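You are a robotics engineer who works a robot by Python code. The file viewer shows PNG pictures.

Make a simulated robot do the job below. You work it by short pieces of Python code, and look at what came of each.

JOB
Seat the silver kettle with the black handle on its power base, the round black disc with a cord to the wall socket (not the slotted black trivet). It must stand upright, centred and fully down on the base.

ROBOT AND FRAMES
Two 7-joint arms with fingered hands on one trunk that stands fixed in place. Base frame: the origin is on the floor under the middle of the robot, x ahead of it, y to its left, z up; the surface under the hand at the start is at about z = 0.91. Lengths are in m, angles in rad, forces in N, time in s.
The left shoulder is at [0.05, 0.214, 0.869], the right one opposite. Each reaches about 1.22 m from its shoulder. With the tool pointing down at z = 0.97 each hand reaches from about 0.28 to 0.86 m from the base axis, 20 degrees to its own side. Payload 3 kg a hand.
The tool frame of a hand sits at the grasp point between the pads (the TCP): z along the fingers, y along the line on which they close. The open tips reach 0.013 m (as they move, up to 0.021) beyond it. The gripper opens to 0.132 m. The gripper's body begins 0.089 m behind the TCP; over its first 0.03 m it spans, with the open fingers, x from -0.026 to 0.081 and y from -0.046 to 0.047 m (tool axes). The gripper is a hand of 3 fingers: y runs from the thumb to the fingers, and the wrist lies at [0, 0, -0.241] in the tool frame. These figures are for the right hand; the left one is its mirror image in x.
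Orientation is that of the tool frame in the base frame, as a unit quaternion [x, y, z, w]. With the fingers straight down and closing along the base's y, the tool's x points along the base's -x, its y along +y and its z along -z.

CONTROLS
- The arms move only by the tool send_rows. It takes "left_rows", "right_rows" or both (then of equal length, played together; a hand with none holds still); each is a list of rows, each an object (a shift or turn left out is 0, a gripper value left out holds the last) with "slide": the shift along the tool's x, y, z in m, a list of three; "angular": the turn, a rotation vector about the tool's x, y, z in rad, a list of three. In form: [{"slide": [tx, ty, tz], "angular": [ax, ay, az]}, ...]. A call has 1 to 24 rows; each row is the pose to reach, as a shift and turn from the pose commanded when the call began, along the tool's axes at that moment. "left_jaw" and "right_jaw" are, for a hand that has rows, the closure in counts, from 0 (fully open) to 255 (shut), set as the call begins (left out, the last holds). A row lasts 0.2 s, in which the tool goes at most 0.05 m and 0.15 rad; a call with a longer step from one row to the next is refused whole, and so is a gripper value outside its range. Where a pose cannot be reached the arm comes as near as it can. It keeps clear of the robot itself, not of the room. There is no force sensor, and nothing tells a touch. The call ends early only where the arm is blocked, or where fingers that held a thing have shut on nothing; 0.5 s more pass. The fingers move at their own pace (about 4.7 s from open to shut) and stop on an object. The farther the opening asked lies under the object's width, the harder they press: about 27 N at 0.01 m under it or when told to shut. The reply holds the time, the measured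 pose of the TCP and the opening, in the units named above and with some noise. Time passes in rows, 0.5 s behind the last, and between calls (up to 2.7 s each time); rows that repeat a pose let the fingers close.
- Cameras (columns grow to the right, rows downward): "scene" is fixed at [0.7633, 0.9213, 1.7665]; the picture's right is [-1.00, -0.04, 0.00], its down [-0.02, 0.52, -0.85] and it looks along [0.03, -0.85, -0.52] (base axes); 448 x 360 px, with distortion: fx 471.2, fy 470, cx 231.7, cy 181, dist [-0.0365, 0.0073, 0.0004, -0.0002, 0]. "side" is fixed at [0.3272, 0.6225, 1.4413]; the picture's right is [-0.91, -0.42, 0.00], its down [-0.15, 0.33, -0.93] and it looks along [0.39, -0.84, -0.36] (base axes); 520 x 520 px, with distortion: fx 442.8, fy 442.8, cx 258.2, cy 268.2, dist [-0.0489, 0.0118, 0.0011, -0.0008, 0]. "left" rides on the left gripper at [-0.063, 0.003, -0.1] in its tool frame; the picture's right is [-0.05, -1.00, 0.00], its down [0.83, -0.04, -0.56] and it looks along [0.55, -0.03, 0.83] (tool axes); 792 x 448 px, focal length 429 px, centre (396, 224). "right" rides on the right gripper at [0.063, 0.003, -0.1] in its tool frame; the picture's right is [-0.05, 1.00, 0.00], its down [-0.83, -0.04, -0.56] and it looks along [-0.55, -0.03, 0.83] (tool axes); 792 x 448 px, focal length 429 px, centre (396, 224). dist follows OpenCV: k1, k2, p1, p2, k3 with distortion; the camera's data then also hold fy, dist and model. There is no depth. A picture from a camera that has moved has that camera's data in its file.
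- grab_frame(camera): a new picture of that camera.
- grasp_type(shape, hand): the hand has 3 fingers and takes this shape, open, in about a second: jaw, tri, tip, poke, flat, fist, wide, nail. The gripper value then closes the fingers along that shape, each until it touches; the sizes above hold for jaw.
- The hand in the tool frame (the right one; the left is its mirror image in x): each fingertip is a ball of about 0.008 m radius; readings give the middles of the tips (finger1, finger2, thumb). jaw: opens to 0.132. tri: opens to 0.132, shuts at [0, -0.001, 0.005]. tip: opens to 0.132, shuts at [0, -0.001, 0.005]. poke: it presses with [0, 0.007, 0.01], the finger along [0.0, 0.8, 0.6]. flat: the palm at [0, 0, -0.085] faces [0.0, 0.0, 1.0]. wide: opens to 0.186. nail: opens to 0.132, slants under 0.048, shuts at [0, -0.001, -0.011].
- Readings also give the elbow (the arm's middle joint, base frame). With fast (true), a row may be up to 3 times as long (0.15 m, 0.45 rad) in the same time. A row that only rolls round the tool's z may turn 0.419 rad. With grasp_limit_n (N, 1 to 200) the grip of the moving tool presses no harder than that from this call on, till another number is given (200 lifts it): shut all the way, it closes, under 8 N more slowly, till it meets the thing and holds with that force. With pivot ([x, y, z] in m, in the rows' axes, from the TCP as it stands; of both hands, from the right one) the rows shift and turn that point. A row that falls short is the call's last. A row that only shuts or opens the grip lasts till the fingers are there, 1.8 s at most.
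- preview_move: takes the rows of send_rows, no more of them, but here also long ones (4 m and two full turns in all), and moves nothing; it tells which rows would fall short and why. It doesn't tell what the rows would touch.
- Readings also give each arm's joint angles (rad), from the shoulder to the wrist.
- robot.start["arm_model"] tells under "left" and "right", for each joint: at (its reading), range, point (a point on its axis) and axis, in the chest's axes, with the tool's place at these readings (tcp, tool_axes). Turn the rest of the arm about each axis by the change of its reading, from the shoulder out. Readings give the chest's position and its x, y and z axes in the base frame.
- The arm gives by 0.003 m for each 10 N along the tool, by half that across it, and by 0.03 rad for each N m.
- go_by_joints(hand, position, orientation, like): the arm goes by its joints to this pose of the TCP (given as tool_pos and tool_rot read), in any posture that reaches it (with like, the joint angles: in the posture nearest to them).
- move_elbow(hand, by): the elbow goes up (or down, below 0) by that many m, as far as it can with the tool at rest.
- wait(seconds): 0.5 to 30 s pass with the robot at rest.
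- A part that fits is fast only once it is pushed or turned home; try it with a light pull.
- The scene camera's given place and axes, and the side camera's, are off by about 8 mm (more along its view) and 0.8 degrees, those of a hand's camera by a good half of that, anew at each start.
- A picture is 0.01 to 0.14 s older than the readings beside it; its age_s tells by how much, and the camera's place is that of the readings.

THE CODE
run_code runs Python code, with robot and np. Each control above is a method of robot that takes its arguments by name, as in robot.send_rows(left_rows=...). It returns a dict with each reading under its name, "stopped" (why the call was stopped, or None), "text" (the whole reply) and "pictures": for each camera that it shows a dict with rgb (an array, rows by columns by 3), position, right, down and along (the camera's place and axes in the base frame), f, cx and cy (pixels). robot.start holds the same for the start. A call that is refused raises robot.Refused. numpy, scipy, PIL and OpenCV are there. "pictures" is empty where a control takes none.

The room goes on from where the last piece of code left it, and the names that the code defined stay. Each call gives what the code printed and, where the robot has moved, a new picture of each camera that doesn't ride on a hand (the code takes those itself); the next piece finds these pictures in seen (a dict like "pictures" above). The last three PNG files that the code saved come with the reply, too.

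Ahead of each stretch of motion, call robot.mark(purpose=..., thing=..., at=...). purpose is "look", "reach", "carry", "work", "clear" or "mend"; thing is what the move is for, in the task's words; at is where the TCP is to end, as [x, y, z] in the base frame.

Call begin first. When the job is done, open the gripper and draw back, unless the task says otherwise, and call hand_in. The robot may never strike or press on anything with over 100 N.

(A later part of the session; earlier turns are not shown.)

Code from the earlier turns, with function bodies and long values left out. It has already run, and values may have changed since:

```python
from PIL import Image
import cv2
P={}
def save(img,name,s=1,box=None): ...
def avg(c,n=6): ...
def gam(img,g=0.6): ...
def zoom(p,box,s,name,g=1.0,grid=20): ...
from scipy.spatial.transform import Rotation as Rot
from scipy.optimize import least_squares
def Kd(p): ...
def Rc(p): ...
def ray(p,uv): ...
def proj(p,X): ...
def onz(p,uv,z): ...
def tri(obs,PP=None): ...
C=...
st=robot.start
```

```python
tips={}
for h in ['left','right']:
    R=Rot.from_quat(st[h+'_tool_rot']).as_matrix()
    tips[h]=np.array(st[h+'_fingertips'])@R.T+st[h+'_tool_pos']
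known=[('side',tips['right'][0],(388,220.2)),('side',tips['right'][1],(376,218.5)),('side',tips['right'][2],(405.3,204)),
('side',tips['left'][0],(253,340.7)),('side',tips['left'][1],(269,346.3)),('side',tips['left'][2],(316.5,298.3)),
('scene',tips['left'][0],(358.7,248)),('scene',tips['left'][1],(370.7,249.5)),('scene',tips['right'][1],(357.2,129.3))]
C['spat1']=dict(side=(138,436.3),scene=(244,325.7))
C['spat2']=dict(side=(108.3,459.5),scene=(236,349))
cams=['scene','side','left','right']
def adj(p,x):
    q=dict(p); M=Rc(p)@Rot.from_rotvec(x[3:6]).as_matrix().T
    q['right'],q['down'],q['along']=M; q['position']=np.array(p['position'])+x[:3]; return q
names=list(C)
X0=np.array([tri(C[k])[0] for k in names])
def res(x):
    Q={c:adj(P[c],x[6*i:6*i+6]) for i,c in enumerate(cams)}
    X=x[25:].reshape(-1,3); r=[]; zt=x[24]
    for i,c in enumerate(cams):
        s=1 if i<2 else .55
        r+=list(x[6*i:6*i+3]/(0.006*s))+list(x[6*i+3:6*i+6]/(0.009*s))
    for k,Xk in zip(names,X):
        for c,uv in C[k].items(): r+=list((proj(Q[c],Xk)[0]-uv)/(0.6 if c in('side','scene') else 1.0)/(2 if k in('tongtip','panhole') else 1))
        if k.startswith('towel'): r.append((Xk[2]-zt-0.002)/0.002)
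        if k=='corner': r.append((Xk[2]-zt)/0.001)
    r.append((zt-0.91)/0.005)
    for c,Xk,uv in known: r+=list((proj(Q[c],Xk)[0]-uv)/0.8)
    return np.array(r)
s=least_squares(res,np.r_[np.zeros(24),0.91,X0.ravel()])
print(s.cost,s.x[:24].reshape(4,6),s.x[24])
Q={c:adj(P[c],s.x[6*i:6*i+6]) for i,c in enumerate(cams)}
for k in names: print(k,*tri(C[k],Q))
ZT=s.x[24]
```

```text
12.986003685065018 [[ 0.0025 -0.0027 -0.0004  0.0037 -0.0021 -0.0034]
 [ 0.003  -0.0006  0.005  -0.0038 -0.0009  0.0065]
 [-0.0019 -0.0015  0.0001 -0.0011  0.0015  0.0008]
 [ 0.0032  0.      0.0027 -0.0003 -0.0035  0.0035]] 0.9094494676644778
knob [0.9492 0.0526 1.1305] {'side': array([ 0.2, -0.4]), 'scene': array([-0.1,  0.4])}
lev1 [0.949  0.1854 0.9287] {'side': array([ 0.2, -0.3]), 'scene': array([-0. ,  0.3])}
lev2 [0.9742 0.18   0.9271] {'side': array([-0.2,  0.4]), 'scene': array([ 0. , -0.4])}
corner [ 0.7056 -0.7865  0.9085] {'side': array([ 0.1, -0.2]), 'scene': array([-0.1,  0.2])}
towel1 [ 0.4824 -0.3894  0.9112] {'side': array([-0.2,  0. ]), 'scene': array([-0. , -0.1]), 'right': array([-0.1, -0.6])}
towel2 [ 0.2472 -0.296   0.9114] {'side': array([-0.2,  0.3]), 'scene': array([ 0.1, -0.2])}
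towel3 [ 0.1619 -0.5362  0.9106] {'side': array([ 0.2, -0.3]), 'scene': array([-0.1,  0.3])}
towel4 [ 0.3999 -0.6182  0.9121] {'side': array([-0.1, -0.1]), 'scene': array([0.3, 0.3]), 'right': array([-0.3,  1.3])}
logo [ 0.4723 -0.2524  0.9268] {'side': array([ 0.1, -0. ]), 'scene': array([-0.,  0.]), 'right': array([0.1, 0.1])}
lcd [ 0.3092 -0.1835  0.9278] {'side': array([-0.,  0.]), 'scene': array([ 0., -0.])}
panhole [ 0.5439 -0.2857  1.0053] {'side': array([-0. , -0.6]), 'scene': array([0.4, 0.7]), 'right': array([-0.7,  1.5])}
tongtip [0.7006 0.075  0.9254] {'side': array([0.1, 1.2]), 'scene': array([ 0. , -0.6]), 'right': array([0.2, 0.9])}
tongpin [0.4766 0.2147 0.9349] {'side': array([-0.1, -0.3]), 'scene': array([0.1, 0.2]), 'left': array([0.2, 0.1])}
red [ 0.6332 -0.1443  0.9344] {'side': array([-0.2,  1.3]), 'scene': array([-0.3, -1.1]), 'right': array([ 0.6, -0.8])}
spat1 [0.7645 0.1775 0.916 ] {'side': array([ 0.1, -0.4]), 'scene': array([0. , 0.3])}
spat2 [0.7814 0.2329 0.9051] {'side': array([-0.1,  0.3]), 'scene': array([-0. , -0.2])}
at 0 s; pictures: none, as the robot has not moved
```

```python
def px(pts,box,s): return np.array(pts,float)/s+np.array(box[:2])-.5
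def circ(c,r,z,n=360):
    a=np.linspace(0,2*np.pi,n); return np.c_[c[0]+r*np.cos(a),c[1]+r*np.sin(a),np.full(n,z)]
def dcurve(p,X,uv):
    U=proj(p,X); A=U[:-1];B=U[1:];out=[]
    for q in uv:
        d=B-A; t=np.clip(((q-A)*d).sum(1)/((d*d).sum(1)+1e-12),0,1); e=A+t[:,None]*d-q; i=np.argmin((e*e).sum(1))
        out.append(np.linalg.norm(e[i])*np.sign(d[i,0]*e[i,1]-d[i,1]*e[i,0]))
    return np.array(out)
sb=(30,255);cb=(125,195)
wb_side=px([(330,955),(450,982),(530,978),(650,945),(700,920),(790,855),(815,810)],sb,7)
wb_scene=px([(190,860),(250,900),(370,920),(480,908),(560,878)],cb,8)
lid_side=px([(232,278),(260,325),(330,348),(450,348),(560,322),(640,282),(683,225),(650,180),(580,163),(290,210)],sb,7)
lid_scene=px([(157,285),(190,350),(260,390),(360,400),(470,378),(545,320),(568,260),(530,190),(450,150),(390,143)],cb,8)
def r2(x):
    return np.r_[dcurve(Q['side'],circ(x[:2],x[2],x[3]),wb_side),dcurve(Q['scene'],circ(x[:2],x[2],x[3]),wb_scene),dcurve(Q['side'],circ(x[:2],x[4],x[5]),lid_side),dcurve(Q['scene'],circ(x[:2],x[4],x[5]),lid_scene)]
s=least_squares(r2,[0.93,0.07,0.08,0.92,0.06,1.1],x_scale=0.01); print('kettle',s.x,s.fun.round(1)); KC=s.x
# handle
print('top root',tri(dict(side=px([(497,405)],sb,7)[0],scene=px([(518,418)],cb,8)[0]),Q))
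print('bot root',tri(dict(side=px([(570,905)],sb,7)[0],scene=px([(580,805)],cb,8)[0]),Q))
hs=px([(497,405),(520,470),(540,560),(558,700),(575,830),(588,930)],sb,7)
hc=px([(518,418),(570,440),(620,475),(660,535),(678,620),(688,720),(690,800),(672,838),(625,825),(580,805)],cb,8)
# find plane through the axis
def hp(a):
    n=np.array([-np.sin(a),np.cos(a),0]);out=[]
    for uv in hc:
        o,v=ray(Q['scene'],uv); t=(np.r_[KC[:2],0]-o)@n/(v@n); out.append(o+t*v)
    return np.array(out)
s=least_squares(lambda a:dcurve(Q['side'],hp(a[0])[:8],hs[1:5]),[2.4]); HA=s.x[0];print('handle az',np.degrees(HA),s.fun)
H=hp(HA); print(np.c_[H,np.linalg.norm(H[:,:2]-KC[:2],axis=1)])
# base rim
rim_r=px([(128,380),(160,265),(230,190),(450,122),(600,145),(720,198),(850,295),(940,420),(985,570),(960,710),(860,805),(660,856),(500,830),(360,762)],(80,80),5)
rim_s=px([(600,258),(690,241),(780,258),(827,300),(790,335),(720,348)],(180,220),4)
rim_c=px([(427,290),(470,245),(550,229),(640,252),(677,300),(630,348),(550,358),(470,338)],(190,110),5)
def r3(x):
    c=circ(x[:2],x[2],x[3]); return np.r_[dcurve(Q['right'],c,rim_r),dcurve(Q['side'],c,rim_s),dcurve(Q['scene'],c,rim_c)]
s=least_squares(r3,[0.56,-0.52,0.09,0.93],x_scale=0.01); print('base',s.x,s.fun.round(1)); BC=s.x
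print('spoon top',tri(dict(side=(243,230),scene=(233.5,133.5)),Q))
print('turner',tri(dict(side=(157,228.5),scene=(192.5,163.5)),Q),tri(dict(side=(196,260),scene=(223,180)),Q))
print('crock top',tri(dict(side=(213,272),scene=(222.5,183.5),right=(543,399)),Q))
print('pan top',tri(dict(scene=(255.5,179.5),right=(372,295)),Q))
print('timer top',tri(dict(scene=(281,222),right=(547,214)),Q))
print('wall',onz(Q['side'],(30,379),ZT),onz(Q['side'],(179,322.5),ZT),onz(Q['right'],(436,341),ZT))
print('side wall',onz(Q['side'],(519,324),ZT),onz(Q['scene'],(426.7,172.7),ZT))
print('front edge',onz(Q['scene'],(394.5,359),ZT),onz(Q['left'],(0,68),ZT),onz(Q['left'],(640,237),ZT))
```

```text
kettle [0.9382 0.0622 0.0799 0.9247 0.0596 1.1055] [ 0.6 -0.1 -0.3 -0.   0.3 -0.   0.3 -0.3 -0.4  0.3  0.  -0.5  0.4 -0.5
 -1.1 -1.2 -0.7  0.1  0.8 -0.4 -0.5 -0.9  0.4  0.9  0.4  0.3 -0.1  0.4
  0.4  0.1 -0.7 -0.7]
top root (array([0.89  , 0.1031, 1.0865]), {'side': array([-0.1,  0.3]), 'scene': array([ 0. , -0.2])})
bot root (array([0.8776, 0.1138, 0.9453]), {'side': array([ 0.2, -0.4]), 'scene': array([-0. ,  0.3])})
handle az 140.5745255538386 [ 0.0888  0.4526 -0.0878 -0.4129]
[[0.8903 0.1015 1.0846 0.0619]
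 [0.8742 0.1147 1.0881 0.0828]
 [0.8593 0.127  1.0863 0.1021]
 [0.848  0.1363 1.0732 0.1167]
 [0.8436 0.14   1.0454 0.1225]
 [0.8416 0.1415 1.0091 0.125 ]
 [0.8419 0.1413 0.9774 0.1246]
 [0.8481 0.1363 0.9568 0.1167]
 [0.8631 0.1239 0.9489 0.0972]
 [0.8777 0.1119 0.9444 0.0782]]
base [ 0.5759 -0.5284  0.0898  0.931 ] [-0.  -0.3  0.3 -0.1 -0.2  0.1 -0.   0.5  0.1 -1.   0.3  0.1 -0.2 -0.
  1.1 -0.3 -0.7 -0.1  0.6 -0.4  0.5  1.  -0.2 -0.1  0.6  0.  -0.3 -0.2]
spoon top (array([ 0.8073, -0.3098,  1.154 ]), {'side': array([ 2.3, -4.7]), 'scene': array([-1.3,  4.2])})
turner (array([ 0.8976, -0.0855,  1.1933]), {'side': array([ 0.1, -0.1]), 'scene': array([-0. ,  0.1])}) (array([ 0.8252, -0.1163,  1.1263]), {'side': array([ 0.3, -0.7]), 'scene': array([-0.2,  0.6])})
crock top (array([ 0.8311, -0.1932,  1.0681]), {'side': array([0.6, 0.3]), 'scene': array([-0.1,  0.3]), 'right': array([0.4, 1.8])})
pan top (array([ 0.7332, -0.3635,  0.9769]), {'scene': array([0.6, 0.7]), 'right': array([-0.8,  2.4])})
timer top (array([ 0.6643, -0.1597,  0.9643]), {'scene': array([-0., -0.]), 'right': array([ 0., -0.])})
wall [1.0781 0.1401 0.9094] [ 0.9429 -0.1977  0.9094] [ 0.9002 -0.3061  0.9094]
side wall [ 0.149  -0.563   0.9094] [ 0.1198 -0.5433  0.9094]
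front edge [0.4393 0.254  0.9094] [0.5211 0.4459 0.9094] [ 0.2984 -0.1134  0.9094]
at 0 s; pictures: none, as the robot has not moved
```

```python
def pose(r,h): return np.array(r[h+'_tool_pos']),Rot.from_quat(r[h+'_tool_rot']).as_matrix()
p0,R0=pose(st,'right')
def intool(uv,x):
    o,v=ray(Q['right'],uv); o=R0.T@(o-p0); v=R0.T@v; return o+v*(x-o[0])/v[0]
for x in (0.021,0.023,0.025):
    print(x,intool((690,139),x),intool((733,217),x),intool((80,205),x-0.012),intool((42,285),x-.012))
print('disc',intool((650,137),.022),intool((733,148),.022),intool((671,208),.022))
# side view of right fingers
for uv in [(390,207.7),(392.5,189.5),(399,165)]:
    o,v=ray(Q['side'],uv); o=R0.T@(o-p0); v=R0.T@v; print([ (o+v*(y-o[1])/v[1]) for y in (0.074,0.06,0.04)])
nW=np.array([0.9284,-0.3716,0]);uW=np.array([0.3716,0.9284,0])
for uv in [(0,314),(265,80),(345,10),(0,135),(200,25)]:
    o,v=ray(Q['scene'],uv)
    print(uv,[(n,round((o+v*(n-o@nW)/(v@nW))[2],3),round((o+v*(n-o@nW)/(v@nW))@uW,2)) for n in (0.45,0.5,0.55,0.6,0.65)])
fl=px([(203,380),(225,290),(370,695),(500,770),(660,802),(800,775),(880,725)],(80,80),5)
fl2=px([(560,170),(700,220),(820,305),(900,400)],(80,80),5)
s=least_squares(lambda x:dcurve(Q['right'],circ(BC[:2],x[0],x[1]),np.r_[fl,fl2]),[0.08,0.925],x_scale=.01);print('floor',s.x,s.fun.round(1))
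def Rtool(az,pitch):
    a=np.radians(az);p=np.radians(pitch)
    z=np.array([np.cos(a)*np.cos(p),np.sin(a)*np.cos(p),-np.sin(p)]); y=np.array([-np.sin(a),np.cos(a),0]); return np.c_[np.cross(y,z),y,z]
def rows(pc,Rcur,poses):
    return [dict(slide=(Rcur.T@(np.array(p)-pc)).tolist(),angular=Rot.from_matrix(Rcur.T@R).as_rotvec().tolist()) for p,R in poses]
pl,Rl=pose(st,'left')
for pitch in (40,50,55,60,70):
    r=robot.preview_move(left_rows=rows(pl,Rl,[([0.938,0.062,1.075],Rtool(-20,pitch))]))
    print(pitch,r['text'])
zoom(P['side'],(0,0,520,520),2,'a.png',0.8,40)
```

```text
0.021 [ 0.021   0.0618 -0.0191] [ 0.021   0.052  -0.0482] [ 0.009  -0.0762 -0.0154] [ 0.009  -0.0652 -0.0443]
0.023 [ 0.023   0.0587 -0.0235] [ 0.023   0.0494 -0.0511] [ 0.011  -0.0731 -0.0189] [ 0.011  -0.0625 -0.0467]
0.025 [ 0.025   0.0556 -0.0279] [ 0.025   0.0468 -0.054 ] [ 0.013  -0.0699 -0.0224] [ 0.013  -0.0598 -0.049 ]
disc [ 0.022   0.0531 -0.0194] [ 0.022   0.0656 -0.0263] [ 0.022   0.0432 -0.0466]
[array([ 0.0129,  0.074 , -0.0183]), array([ 0.0087,  0.06  , -0.015 ]), array([ 0.0027,  0.04  , -0.0104])]
[array([ 0.014 ,  0.074 , -0.0523]), array([ 0.0098,  0.06  , -0.0496]), array([ 0.0038,  0.04  , -0.0458])]
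[array([ 0.0211,  0.074 , -0.097 ]), array([ 0.017 ,  0.06  , -0.0951]), array([ 0.0111,  0.04  , -0.0924])]
(0, 314) [(0.45, np.float64(1.682), np.float64(1.09)), (0.5, np.float64(1.63), np.float64(1.06)), (0.55, np.float64(1.578), np.float64(1.03)), (0.6, np.float64(1.526), np.float64(1.0)), (0.65, np.float64(1.474), np.float64(0.97))]
(265, 80) [(0.45, np.float64(1.681), np.float64(0.91)), (0.5, np.float64(1.628), np.float64(0.77)), (0.55, np.float64(1.575), np.float64(0.63)), (0.6, np.float64(1.522), np.float64(0.49)), (0.65, np.float64(1.469), np.float64(0.35))]
(345, 10) [(0.45, np.float64(1.679), np.float64(0.71)), (0.5, np.float64(1.625), np.float64(0.45)), (0.55, np.float64(1.571), np.float64(0.18)), (0.6, np.float64(1.517), np.float64(-0.08)), (0.65, np.float64(1.463), np.float64(-0.34))]
(0, 135) [(0.45, np.float64(1.723), np.float64(1.08)), (0.5, np.float64(1.696), np.float64(1.04)), (0.55, np.float64(1.669), np.float64(1.0)), (0.6, np.float64(1.642), np.float64(0.96)), (0.65, np.float64(1.615), np.float64(0.92))]
(200, 25) [(0.45, np.float64(1.725), np.float64(0.98)), (0.5, np.float64(1.7), np.float64(0.89)), (0.55, np.float64(1.674), np.float64(0.79)), (0.6, np.float64(1.649), np.float64(0.7)), (0.65, np.float64(1.623), np.float64(0.6))]
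floor [0.0792 0.9231] [ 0.2 -0.7  0.3 -0.1 -0.   0.4 -0.1  0.1  0.3  0.3 -0.4]
40 every row is in reach
left fingertips at the last pose, as now bent (base frame): [[0.975, 0.127, 1.082], [0.96, 0.133, 1.064], [0.916, -0.01, 1.074]]
50 every row is in reach
left fingertips at the last pose, as now bent (base frame): [[0.976, 0.127, 1.08], [0.958, 0.134, 1.065], [0.916, -0.009, 1.073]]
55 every row is in reach
left fingertips at the last pose, as now bent (base frame): [[0.976, 0.127, 1.079], [0.957, 0.134, 1.065], [0.915, -0.009, 1.073]]
60 left hand would fall short: row 1 (row 1: the arm can't take that pose from this posture; short by 0.026 m and 0.035 rad; no clear posture reaches the last pose from here; it does with the tool turned by [0.087, -0.227, 0.087] rad about the base axes)
left fingertips at the last pose, as now bent (base frame): [[0.976, 0.127, 1.078], [0.957, 0.134, 1.066], [0.915, -0.009, 1.073]]
70 left hand would fall short: row 1 (row 1: joint 6 at its end (1 is at the shoulder); short by 0.11 m and 0.087 rad; no clear posture reaches the last pose from here; it does with the tool turned by [-0.087, -0.244, 0.0] rad about the base axes)
left fingertips at the last pose, as now bent (base frame): [[0.976, 0.127, 1.076], [0.955, 0.135, 1.068], [0.914, -0.009, 1.072]]
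at 0 s; pictures: scene, side, a.png
```

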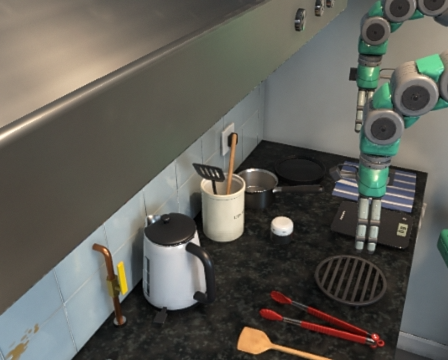

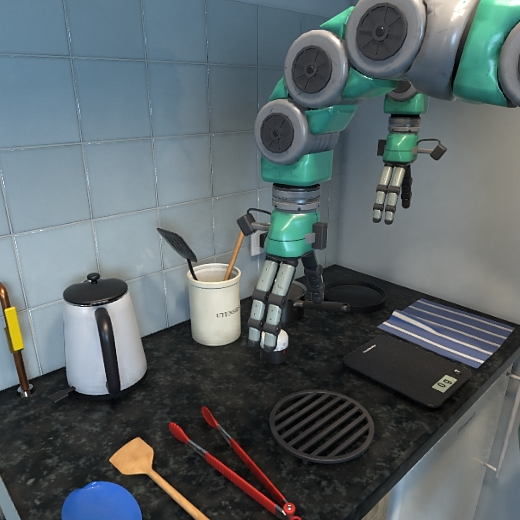

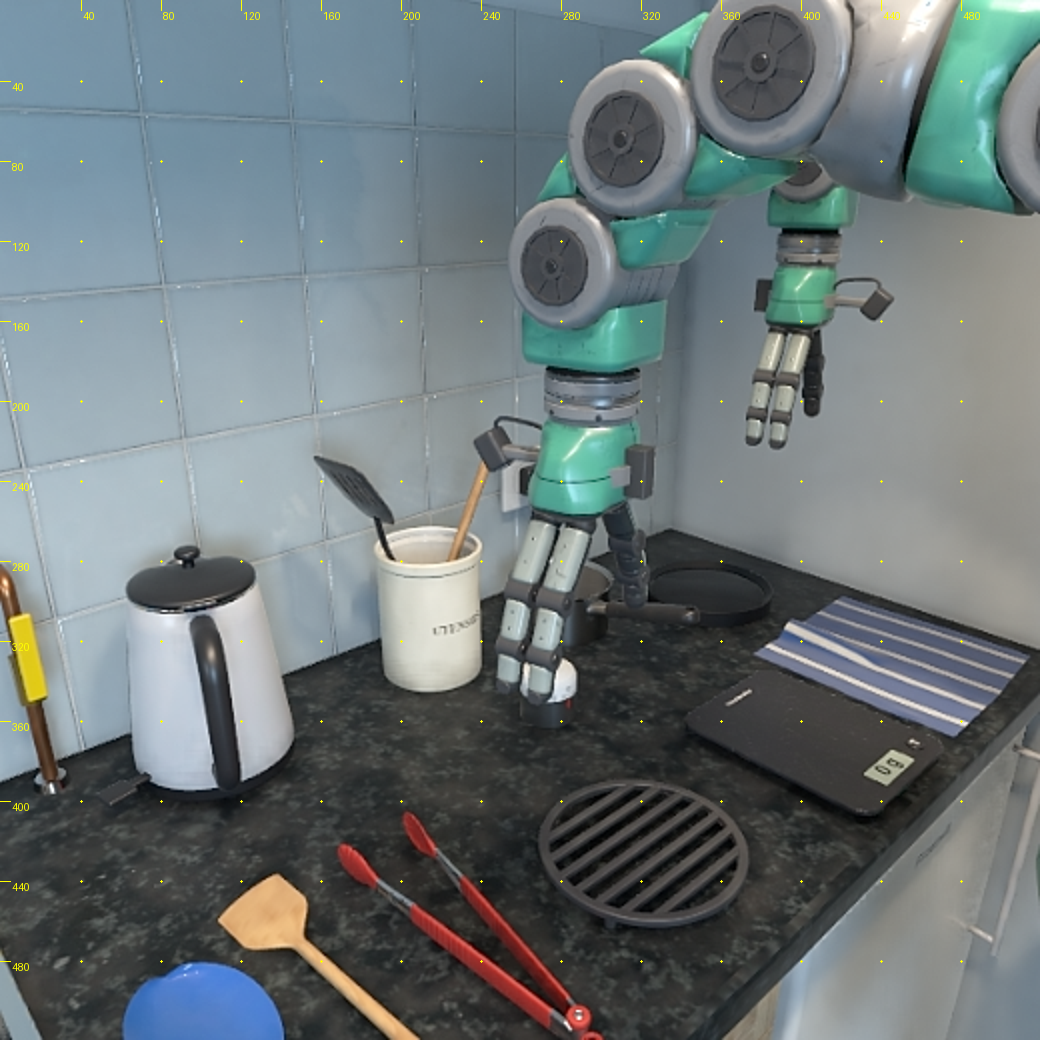

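```python
for uv in [(262,1),(300,12),(325,18)]:
    o,v=ray(Q['side'],uv); print(o+v*(0.948-o@nW)/(v@nW))
print(proj(Q['right'],tips['right']),proj(Q['left'],tips['left']))
zoom(P['side'],(230,200,340,360),7,'a.png',0.6,10)
zoom(P['right'],(0,0,792,448),2,'b.png',0.5,40)
zoom(P['left'],(0,0,792,448),2,'c.png',0.5,40)
```

```text
[ 0.8355 -0.4637  1.6671]
[ 0.7853 -0.5891  1.659 ]
[ 0.7475 -0.6836  1.6561]
[[673.214  132.2954]
 [648.0132 210.8482]
 [138.2262 196.2891]] [[121.9953 144.468 ]
 [144.2019 217.3199]
 [653.807  210.9919]]
at 0 s; pictures: a.png, b.png, c.png
```

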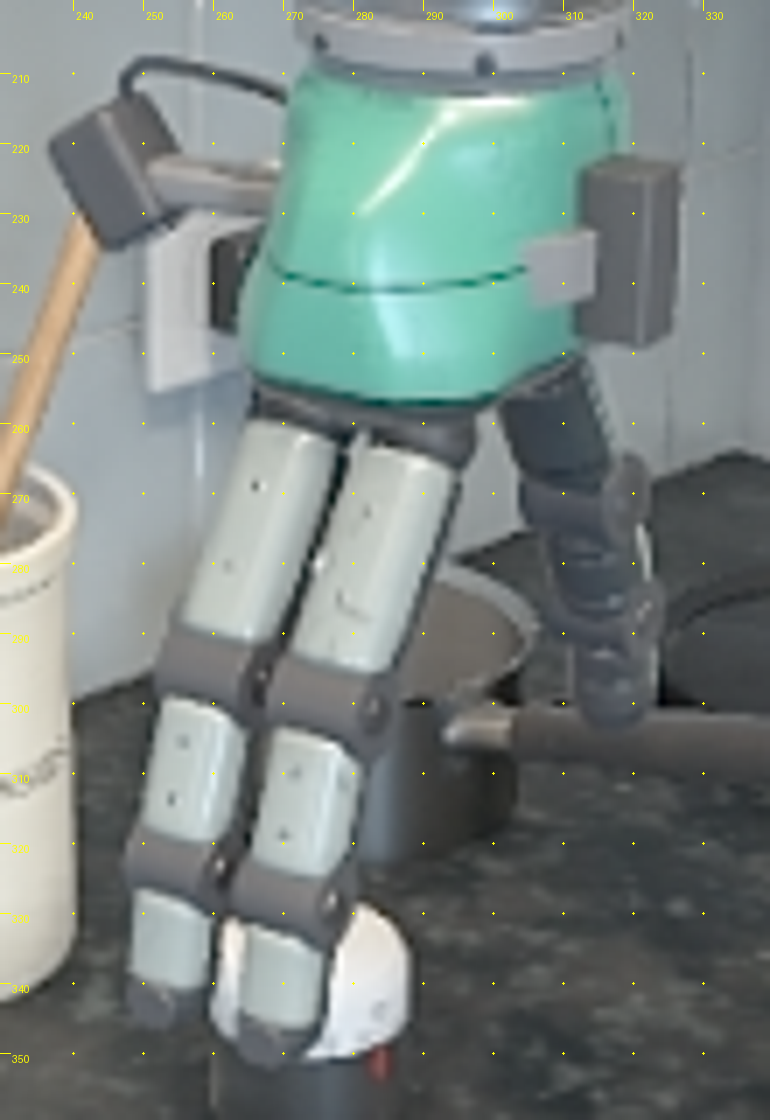

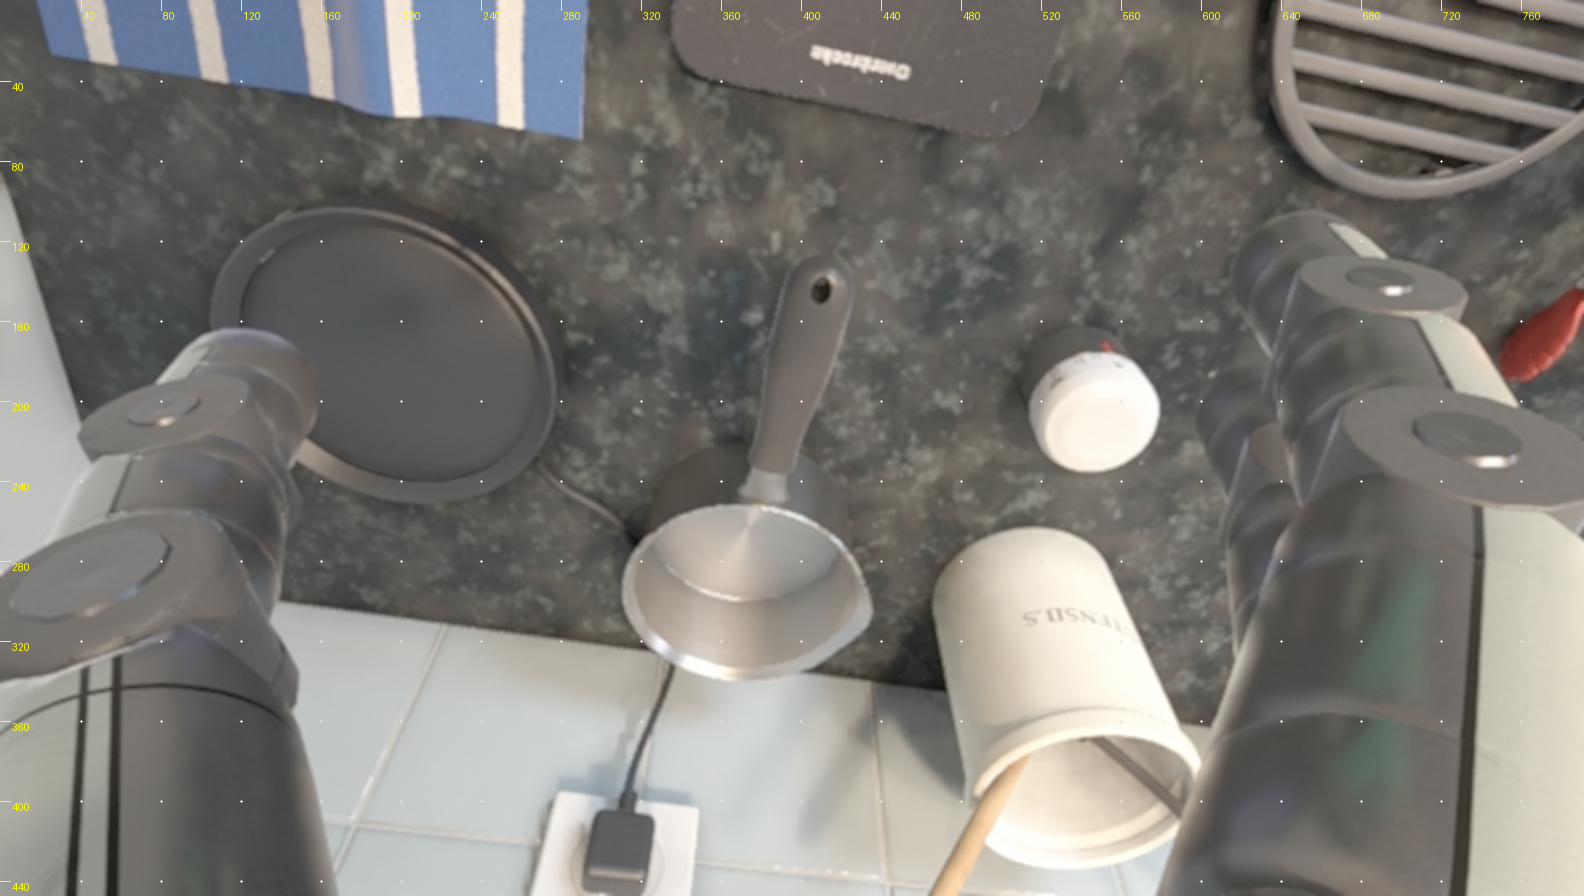

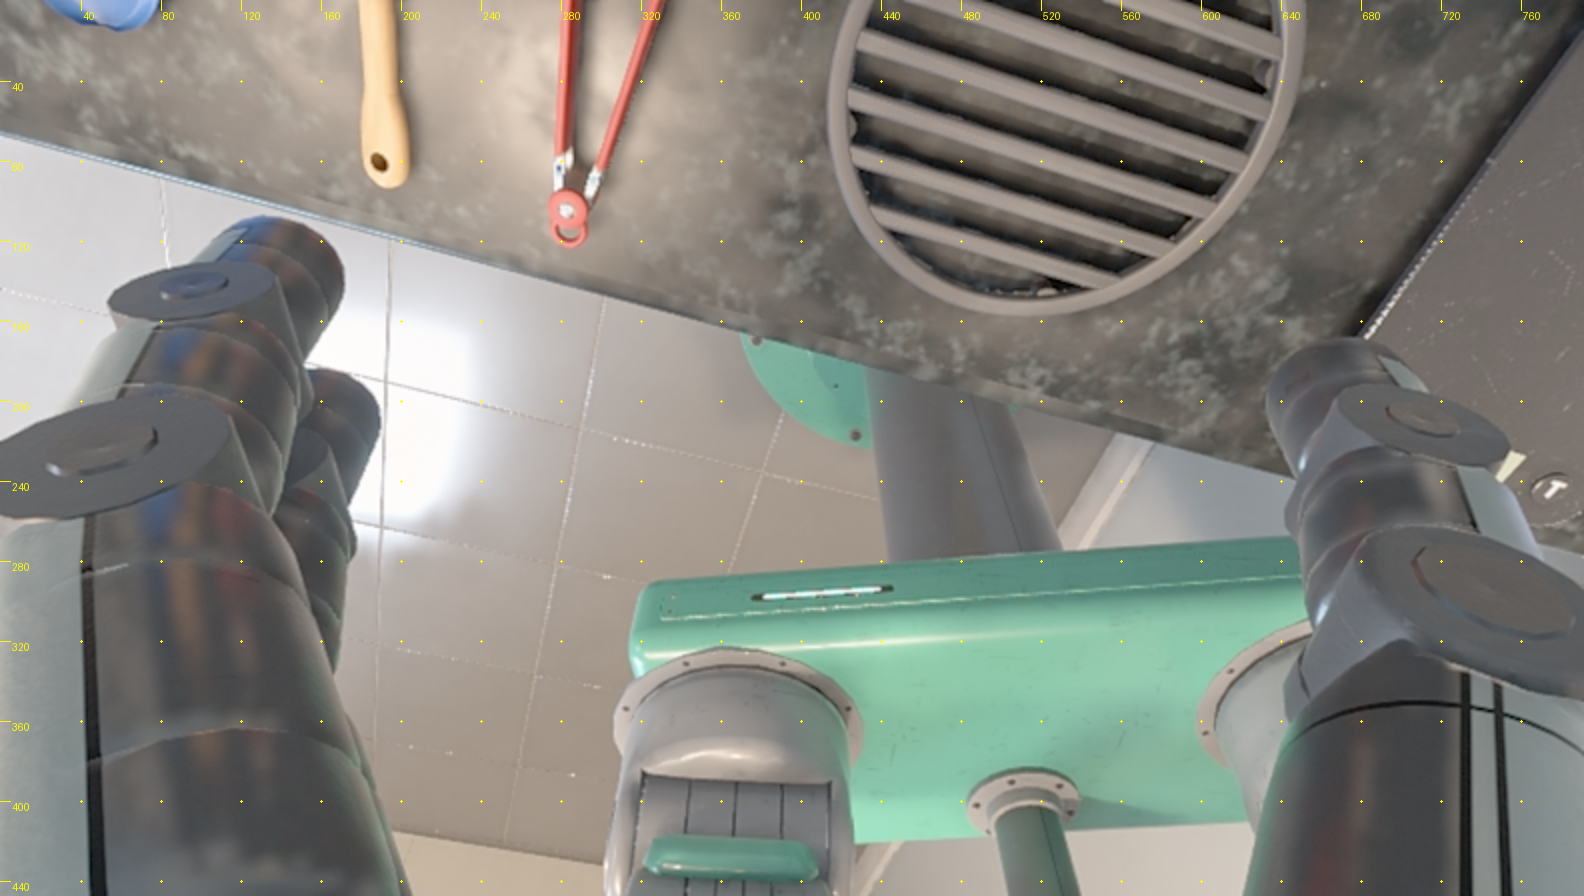

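```python
# fingertip ball outlines in the hand cameras
tipedge={'right':[(0,px([(1232,270),(1245,235),(1275,216),(1310,210),(1238,300)],(0,0),2)),(1,px([(1195,420),(1205,388),(1230,368),(1202,455)],(0,0),2)),(2,px([(240,328),(280,335),(308,360),(318,395),(310,425)],(0,0),2))],
'left':[(0,px([(265,216),(305,222),(335,248),(344,280),(338,305)],(0,0),2)),(1,px([(325,368),(355,378),(375,400),(380,425),(372,455)],(0,0),2)),(2,px([(1345,337),(1305,343),(1277,368),(1266,402),(1274,436)],(0,0),2))]}
def tipres(q,h):
    r=[]
    for i,E in tipedge[h]:
        for uv in E:
            o,v=ray(q,uv); d=tips[h][i]-o; r.append((np.linalg.norm(d-(d@v)*v)-0.0082)/0.0008)
    return r
def res2(x):
    return np.r_[res(x),tipres(adj(P['left'],x[12:18]),'left'),tipres(adj(P['right'],x[18:24]),'right')]
s=least_squares(res2,np.r_[np.zeros(24),0.91,X0.ravel()]); BA=s.x
print(s.cost,s.x[:24].reshape(4,6),s.x[24],s.fun[-29:].round(1))
Q={c:adj(P[c],s.x[6*i:6*i+6]) for i,c in enumerate(cams)}; ZT=s.x[24]
KC=least_squares(r2,KC,x_scale=0.01).x; BC=least_squares(r3,BC,x_scale=0.01).x; print(KC,BC)
for x in (0.020,0.021,0.022):
    print(x,intool((690,139),x),intool((733,217),x+.001),intool((80,203),x-0.012),intool((44,284),x-.011))
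for uv,x in [((282.7,300.5),.022),((276.7,328.3),.021),((319.5,270),.011),((321.5,286.5),.01),((326,247),None)]:
    o,v=ray(Q['side'],uv); o=Rl.T@(o-pl); v=Rl.T@v
    print(o+v*(x-o[0])/v[0] if x else [o+v*(y-o[1])/v[1] for y in (-0.015,-0.01,0)])
o,v=ray(Q['side'],(321,249)); o=Rl.T@(o-pl); v=Rl.T@v;print([o+v*(y-o[1])/v[1] for y in (0.015,0.01,0)])
# spoon
o1,a=ray(Q['side'],(225.5,279));_,b=ray(Q['side'],(241.5,234));n=np.cross(a,b);o,v=ray(Q['scene'],(233.5,133.5));X=o+v*((o1-o)@n)/(v@n);print('spoon',X,X@nW,X@uW)
o1,a=ray(Q['right'],(509,378));_,b=ray(Q['right'],(470,447));n=np.cross(a,b);X=o+v*((o1-o)@n)/(v@n);print('spoon',X,X@nW,X@uW)
print('pipe',tri(dict(side=(24.5,390),scene=(119.5,320)),Q),'lever top',tri(dict(side=(10,308),scene=(119.5,262)),Q))
o,v=ray(Q['scene'],(147,215)); n=np.array([-np.sin(HA),np.cos(HA),0]);X=o+v*((np.r_[KC[:2],0]-o)@n)/(v@n);print('spout',X,np.linalg.norm(X[:2]-KC[:2]))
```

```text
22.114999607545375 [[ 0.0022 -0.0036  0.      0.0049 -0.0008 -0.003 ]
 [ 0.002   0.0001  0.0056 -0.0033 -0.002   0.0076]
 [-0.0031  0.002   0.0028 -0.0041  0.0022 -0.0064]
 [ 0.0029  0.0049  0.0056 -0.0011 -0.0035  0.0067]] 0.9110349783392367 [-0.6 -0.1 -0.  -0.2 -0.2 -0.3 -0.   0.1  0.1  0.8  1.2  0.9 -0.1 -0.4
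  0.5 -0.2 -0.1 -0.6 -0.8  0.  -0.1  0.3  0.7  0.8  1.1  0.6 -0.2 -0.3
  0.5]
[0.9368 0.065  0.0799 0.9269 0.0595 1.1071] [ 0.5769 -0.5241  0.09    0.9328]
0.02 [ 0.02    0.07   -0.0171] [ 0.021   0.0583 -0.0495] [ 0.008  -0.0747 -0.0143] [ 0.009  -0.0612 -0.0461]
0.021 [ 0.021   0.0684 -0.0193] [ 0.022   0.057  -0.0509] [ 0.009  -0.0731 -0.0161] [ 0.01   -0.0598 -0.0473]
0.022 [ 0.022   0.0669 -0.0216] [ 0.023   0.0557 -0.0524] [ 0.01   -0.0715 -0.0178] [ 0.011  -0.0585 -0.0485]
[ 0.022   0.0608 -0.0537]
[ 0.021   0.0718 -0.0214]
[ 0.011  -0.0579 -0.0509]
[ 0.01   -0.0696 -0.0213]
[array([ 0.0386, -0.015 , -0.1019]), array([ 0.0409, -0.01  , -0.1037]), array([ 0.0455,  0.    , -0.1073])]
[array([ 0.0461,  0.015 , -0.1091]), array([ 0.0438,  0.01  , -0.1073]), array([ 0.039 ,  0.    , -0.1036])]
spoon [ 0.8029 -0.3056  1.1685] 0.8589838809090157 0.014621571228728506
spoon [ 0.8028 -0.3029  1.1699] 0.8578811390244141 0.01714988228614643
pipe (array([1.0532, 0.1725, 0.9145]), {'side': array([ 0.6, -1.1]), 'scene': array([-0.1,  1. ])}) lever top (array([1.0265, 0.1812, 1.1029]), {'side': array([ 0.4, -0.7]), 'scene': array([-0.1,  0.7])})
spout [0.9995 0.0135 1.1054] 0.08117412490612001
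at 0 s; pictures: none, as the robot has not moved
```

```python
from scipy.spatial.transform import Slerp
from scipy.interpolate import PchipInterpolator
def ease(n,a=0.3):
    t=np.linspace(0,1,2001); v=np.minimum(1,np.minimum(t,1-t)/a); s=np.cumsum(v); s=(s-s[0])/(s[-1]-s[0]); return np.interp(np.arange(1,n+1)/n,t,s)
def bez(ctrl,t):
    c=np.array(ctrl,float)
    while len(c)>1: c=c[:-1]*(1-t)+c[1:]*t
    return c[0]
def path(ctrl,Ra,Rb,n,a=0.3):
    T=np.linspace(0,1,300); X=np.array([bez(ctrl,t) for t in T]); L=np.r_[0,np.cumsum(np.linalg.norm(np.diff(X,axis=0),axis=1)+1e-9)]; L/=L[-1]
    sl=Slerp([0,1],Rot.from_matrix([Ra,Rb]))
    return [(bez(ctrl,np.interp(s,L,T)),sl(min(s,1)).as_matrix()) for s in ease(n,a)]
Rg=Rtool(-36,42); G=np.array([KC[0],KC[1],1.072]); PRE=G-0.13*Rg[:,2]
Rv=Rtool(-18,78); PV=np.array([0.27,-0.41,1.13])
pr,Rr=pose(st,'right')
LP=path([pl,PRE-0.12*Rg[:,2],PRE],Rl,Rg,14); RP=path([pr,PV],Rr,Rv,14)
print(PRE, PV@uW)
print(robot.preview_move(left_rows=rows(pl,Rl,LP),right_rows=rows(pr,Rr,RP))['text'])
Re=Rtool(-62,42)
W=[(PRE,Rg),(G,Rg),(G+[0,0,.04],Rg),(0.66*nW+0.33*uW+[0,0,1.2],Rtool(-42,42)),(0.65*nW+0.05*uW+[0,0,1.22],Rtool(-52,42)),(np.r_[BC[:2],1.21],Re),(np.r_[BC[:2],1.085],Re)]
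print(robot.preview_move(left_rows=rows(pl,Rl,W),right_rows=rows(pr,Rr,[(PV,Rv)]*len(W)))['text'])
```

```text
[0.8586 0.1218 1.159 ] -0.28031199999999995
every row is in reach
left fingertips at the last pose, as now bent (base frame): [[0.912, 0.174, 1.166], [0.899, 0.184, 1.148], [0.818, 0.059, 1.158]]
right fingertips at the last pose, as now bent (base frame): [[0.283, -0.336, 1.123], [0.305, -0.343, 1.128], [0.248, -0.481, 1.127]]
every row is in reach
left fingertips at the last pose, as now bent (base frame): [[0.649, -0.5, 1.091], [0.641, -0.486, 1.073], [0.513, -0.562, 1.082]]
right fingertips at the last pose, as now bent (base frame): [[0.283, -0.336, 1.123], [0.305, -0.343, 1.128], [0.248, -0.481, 1.127]]
at 0 s; pictures: scene, side
```

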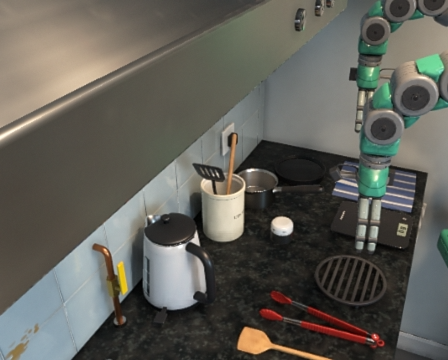

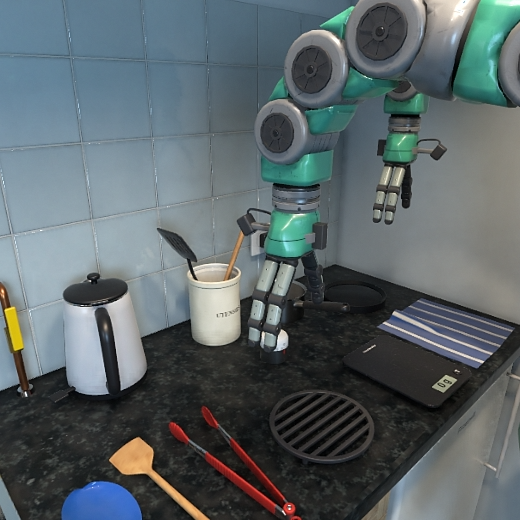

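```python
robot.mark(purpose='reach',thing='silver kettle',at=G.tolist())
r=robot.grasp_type(shape='wide',hand='left'); print(r['text'])
r=robot.send_rows(left_rows=rows(pl,Rl,LP),right_rows=rows(pr,Rr,RP),left_jaw=22); print(r['text']); r1=r
cmdL=LP[-1]; cmdR=RP[-1]
def snap(c,n=6):
    rs=[robot.grab_frame(camera=c) for _ in range(n)]
    ims=[x['pictures'][c] for x in rs]
    p=dict(ims[-1]); p['rgb']=np.mean([i['rgb'].astype(float) for i in ims],0)
    for k in ('position','right','down','along'): p[k]=np.mean([i[k] for i in ims],0)
    p['reads']=[{k:v for k,v in x.items() if k!='pictures'} for x in rs]
    return p
P1={c:snap(c) for c in cams}
print(P1['left']['reads'][0])
zoom(P1['left'],(0,0,792,448),2,'a.png',0.7,40)
zoom(P1['right'],(0,0,792,448),2,'b.png',0.6,40)
```

```text
clock: 0.9
left_tool_pos: [0.5188, 0.1211, 1.1704]
left_tool_rot: [0.072, 0.997, -0.001, 0.0]
left_opening: 0.1843
left_shape: wide
left_fingertips: [[-0.0114, 0.1012, -0.0123], [0.0127, 0.1005, -0.012], [0.0, -0.1023, -0.0153]]
left_joint angles: [-0.188, 0.077, -0.003, 0.288, 0.009, 0.586, 1.618]
left_elbow: [0.274, 0.1677, 1.4809]
right_tool_pos: [0.4548, -0.2793, 1.2389]
right_tool_rot: [0.073, 0.997, 0.001, 0.0]
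right_opening: 0.132
right_shape: jaw
right_fingertips: [[0.0122, 0.0738, 0.0051], [-0.0126, 0.0741, 0.0052], [-0.0001, -0.0755, 0.0043]]
right_joint angles: [0.197, 0.03, -0.019, 0.276, 0.04, 0.649, -1.604]
right_elbow: [0.2107, -0.2347, 1.5099]
chest position: [0.0011, -0.0001, 0.955]
chest axes: [[1.0, 0.0, 0.0], [0.0, 1.0, 0.0], [0.0, 0.0, 1.0]]
clock: 4.2
left_tool_pos: [0.8599, 0.1214, 1.1609]
left_tool_rot: [0.281, 0.87, -0.125, 0.385]
left_opening: 0.1698
left_shape: wide
left_fingertips: [[-0.0123, 0.0932, -0.007], [0.0125, 0.0927, -0.0072], [-0.0009, -0.0942, -0.0089]]
left_joint angles: [-0.344, 0.218, 0.271, 0.185, 0.147, 0.344, 0.763]
left_elbow: [0.4381, 0.2537, 1.3603]
right_tool_pos: [0.2705, -0.4102, 1.1295]
right_tool_rot: [0.155, 0.982, -0.017, 0.103]
right_opening: 0.132
right_shape: jaw
right_fingertips: [[0.0122, 0.0738, 0.0051], [-0.0126, 0.0741, 0.0052], [-0.0001, -0.0755, 0.0043]]
right_joint angles: [0.67, -0.143, 0.192, 0.515, -0.311, 0.445, -1.754]
right_elbow: [-0.0023, -0.2766, 1.4657]
left joints allow a turn about the tool's z of: [3.665, -2.269]
right joints allow a turn about the tool's z of: [5.934, -1.92]
chest position: [0.0011, -0.0001, 0.955]
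chest axes: [[1.0, 0.0, 0.0], [0.0, 1.0, 0.0], [0.0, 0.0, 1.0]]
{'stopped': None, 'text': 'taken', 'taken': ''}
at 4 s; pictures: scene, side, a.png, b.png
```

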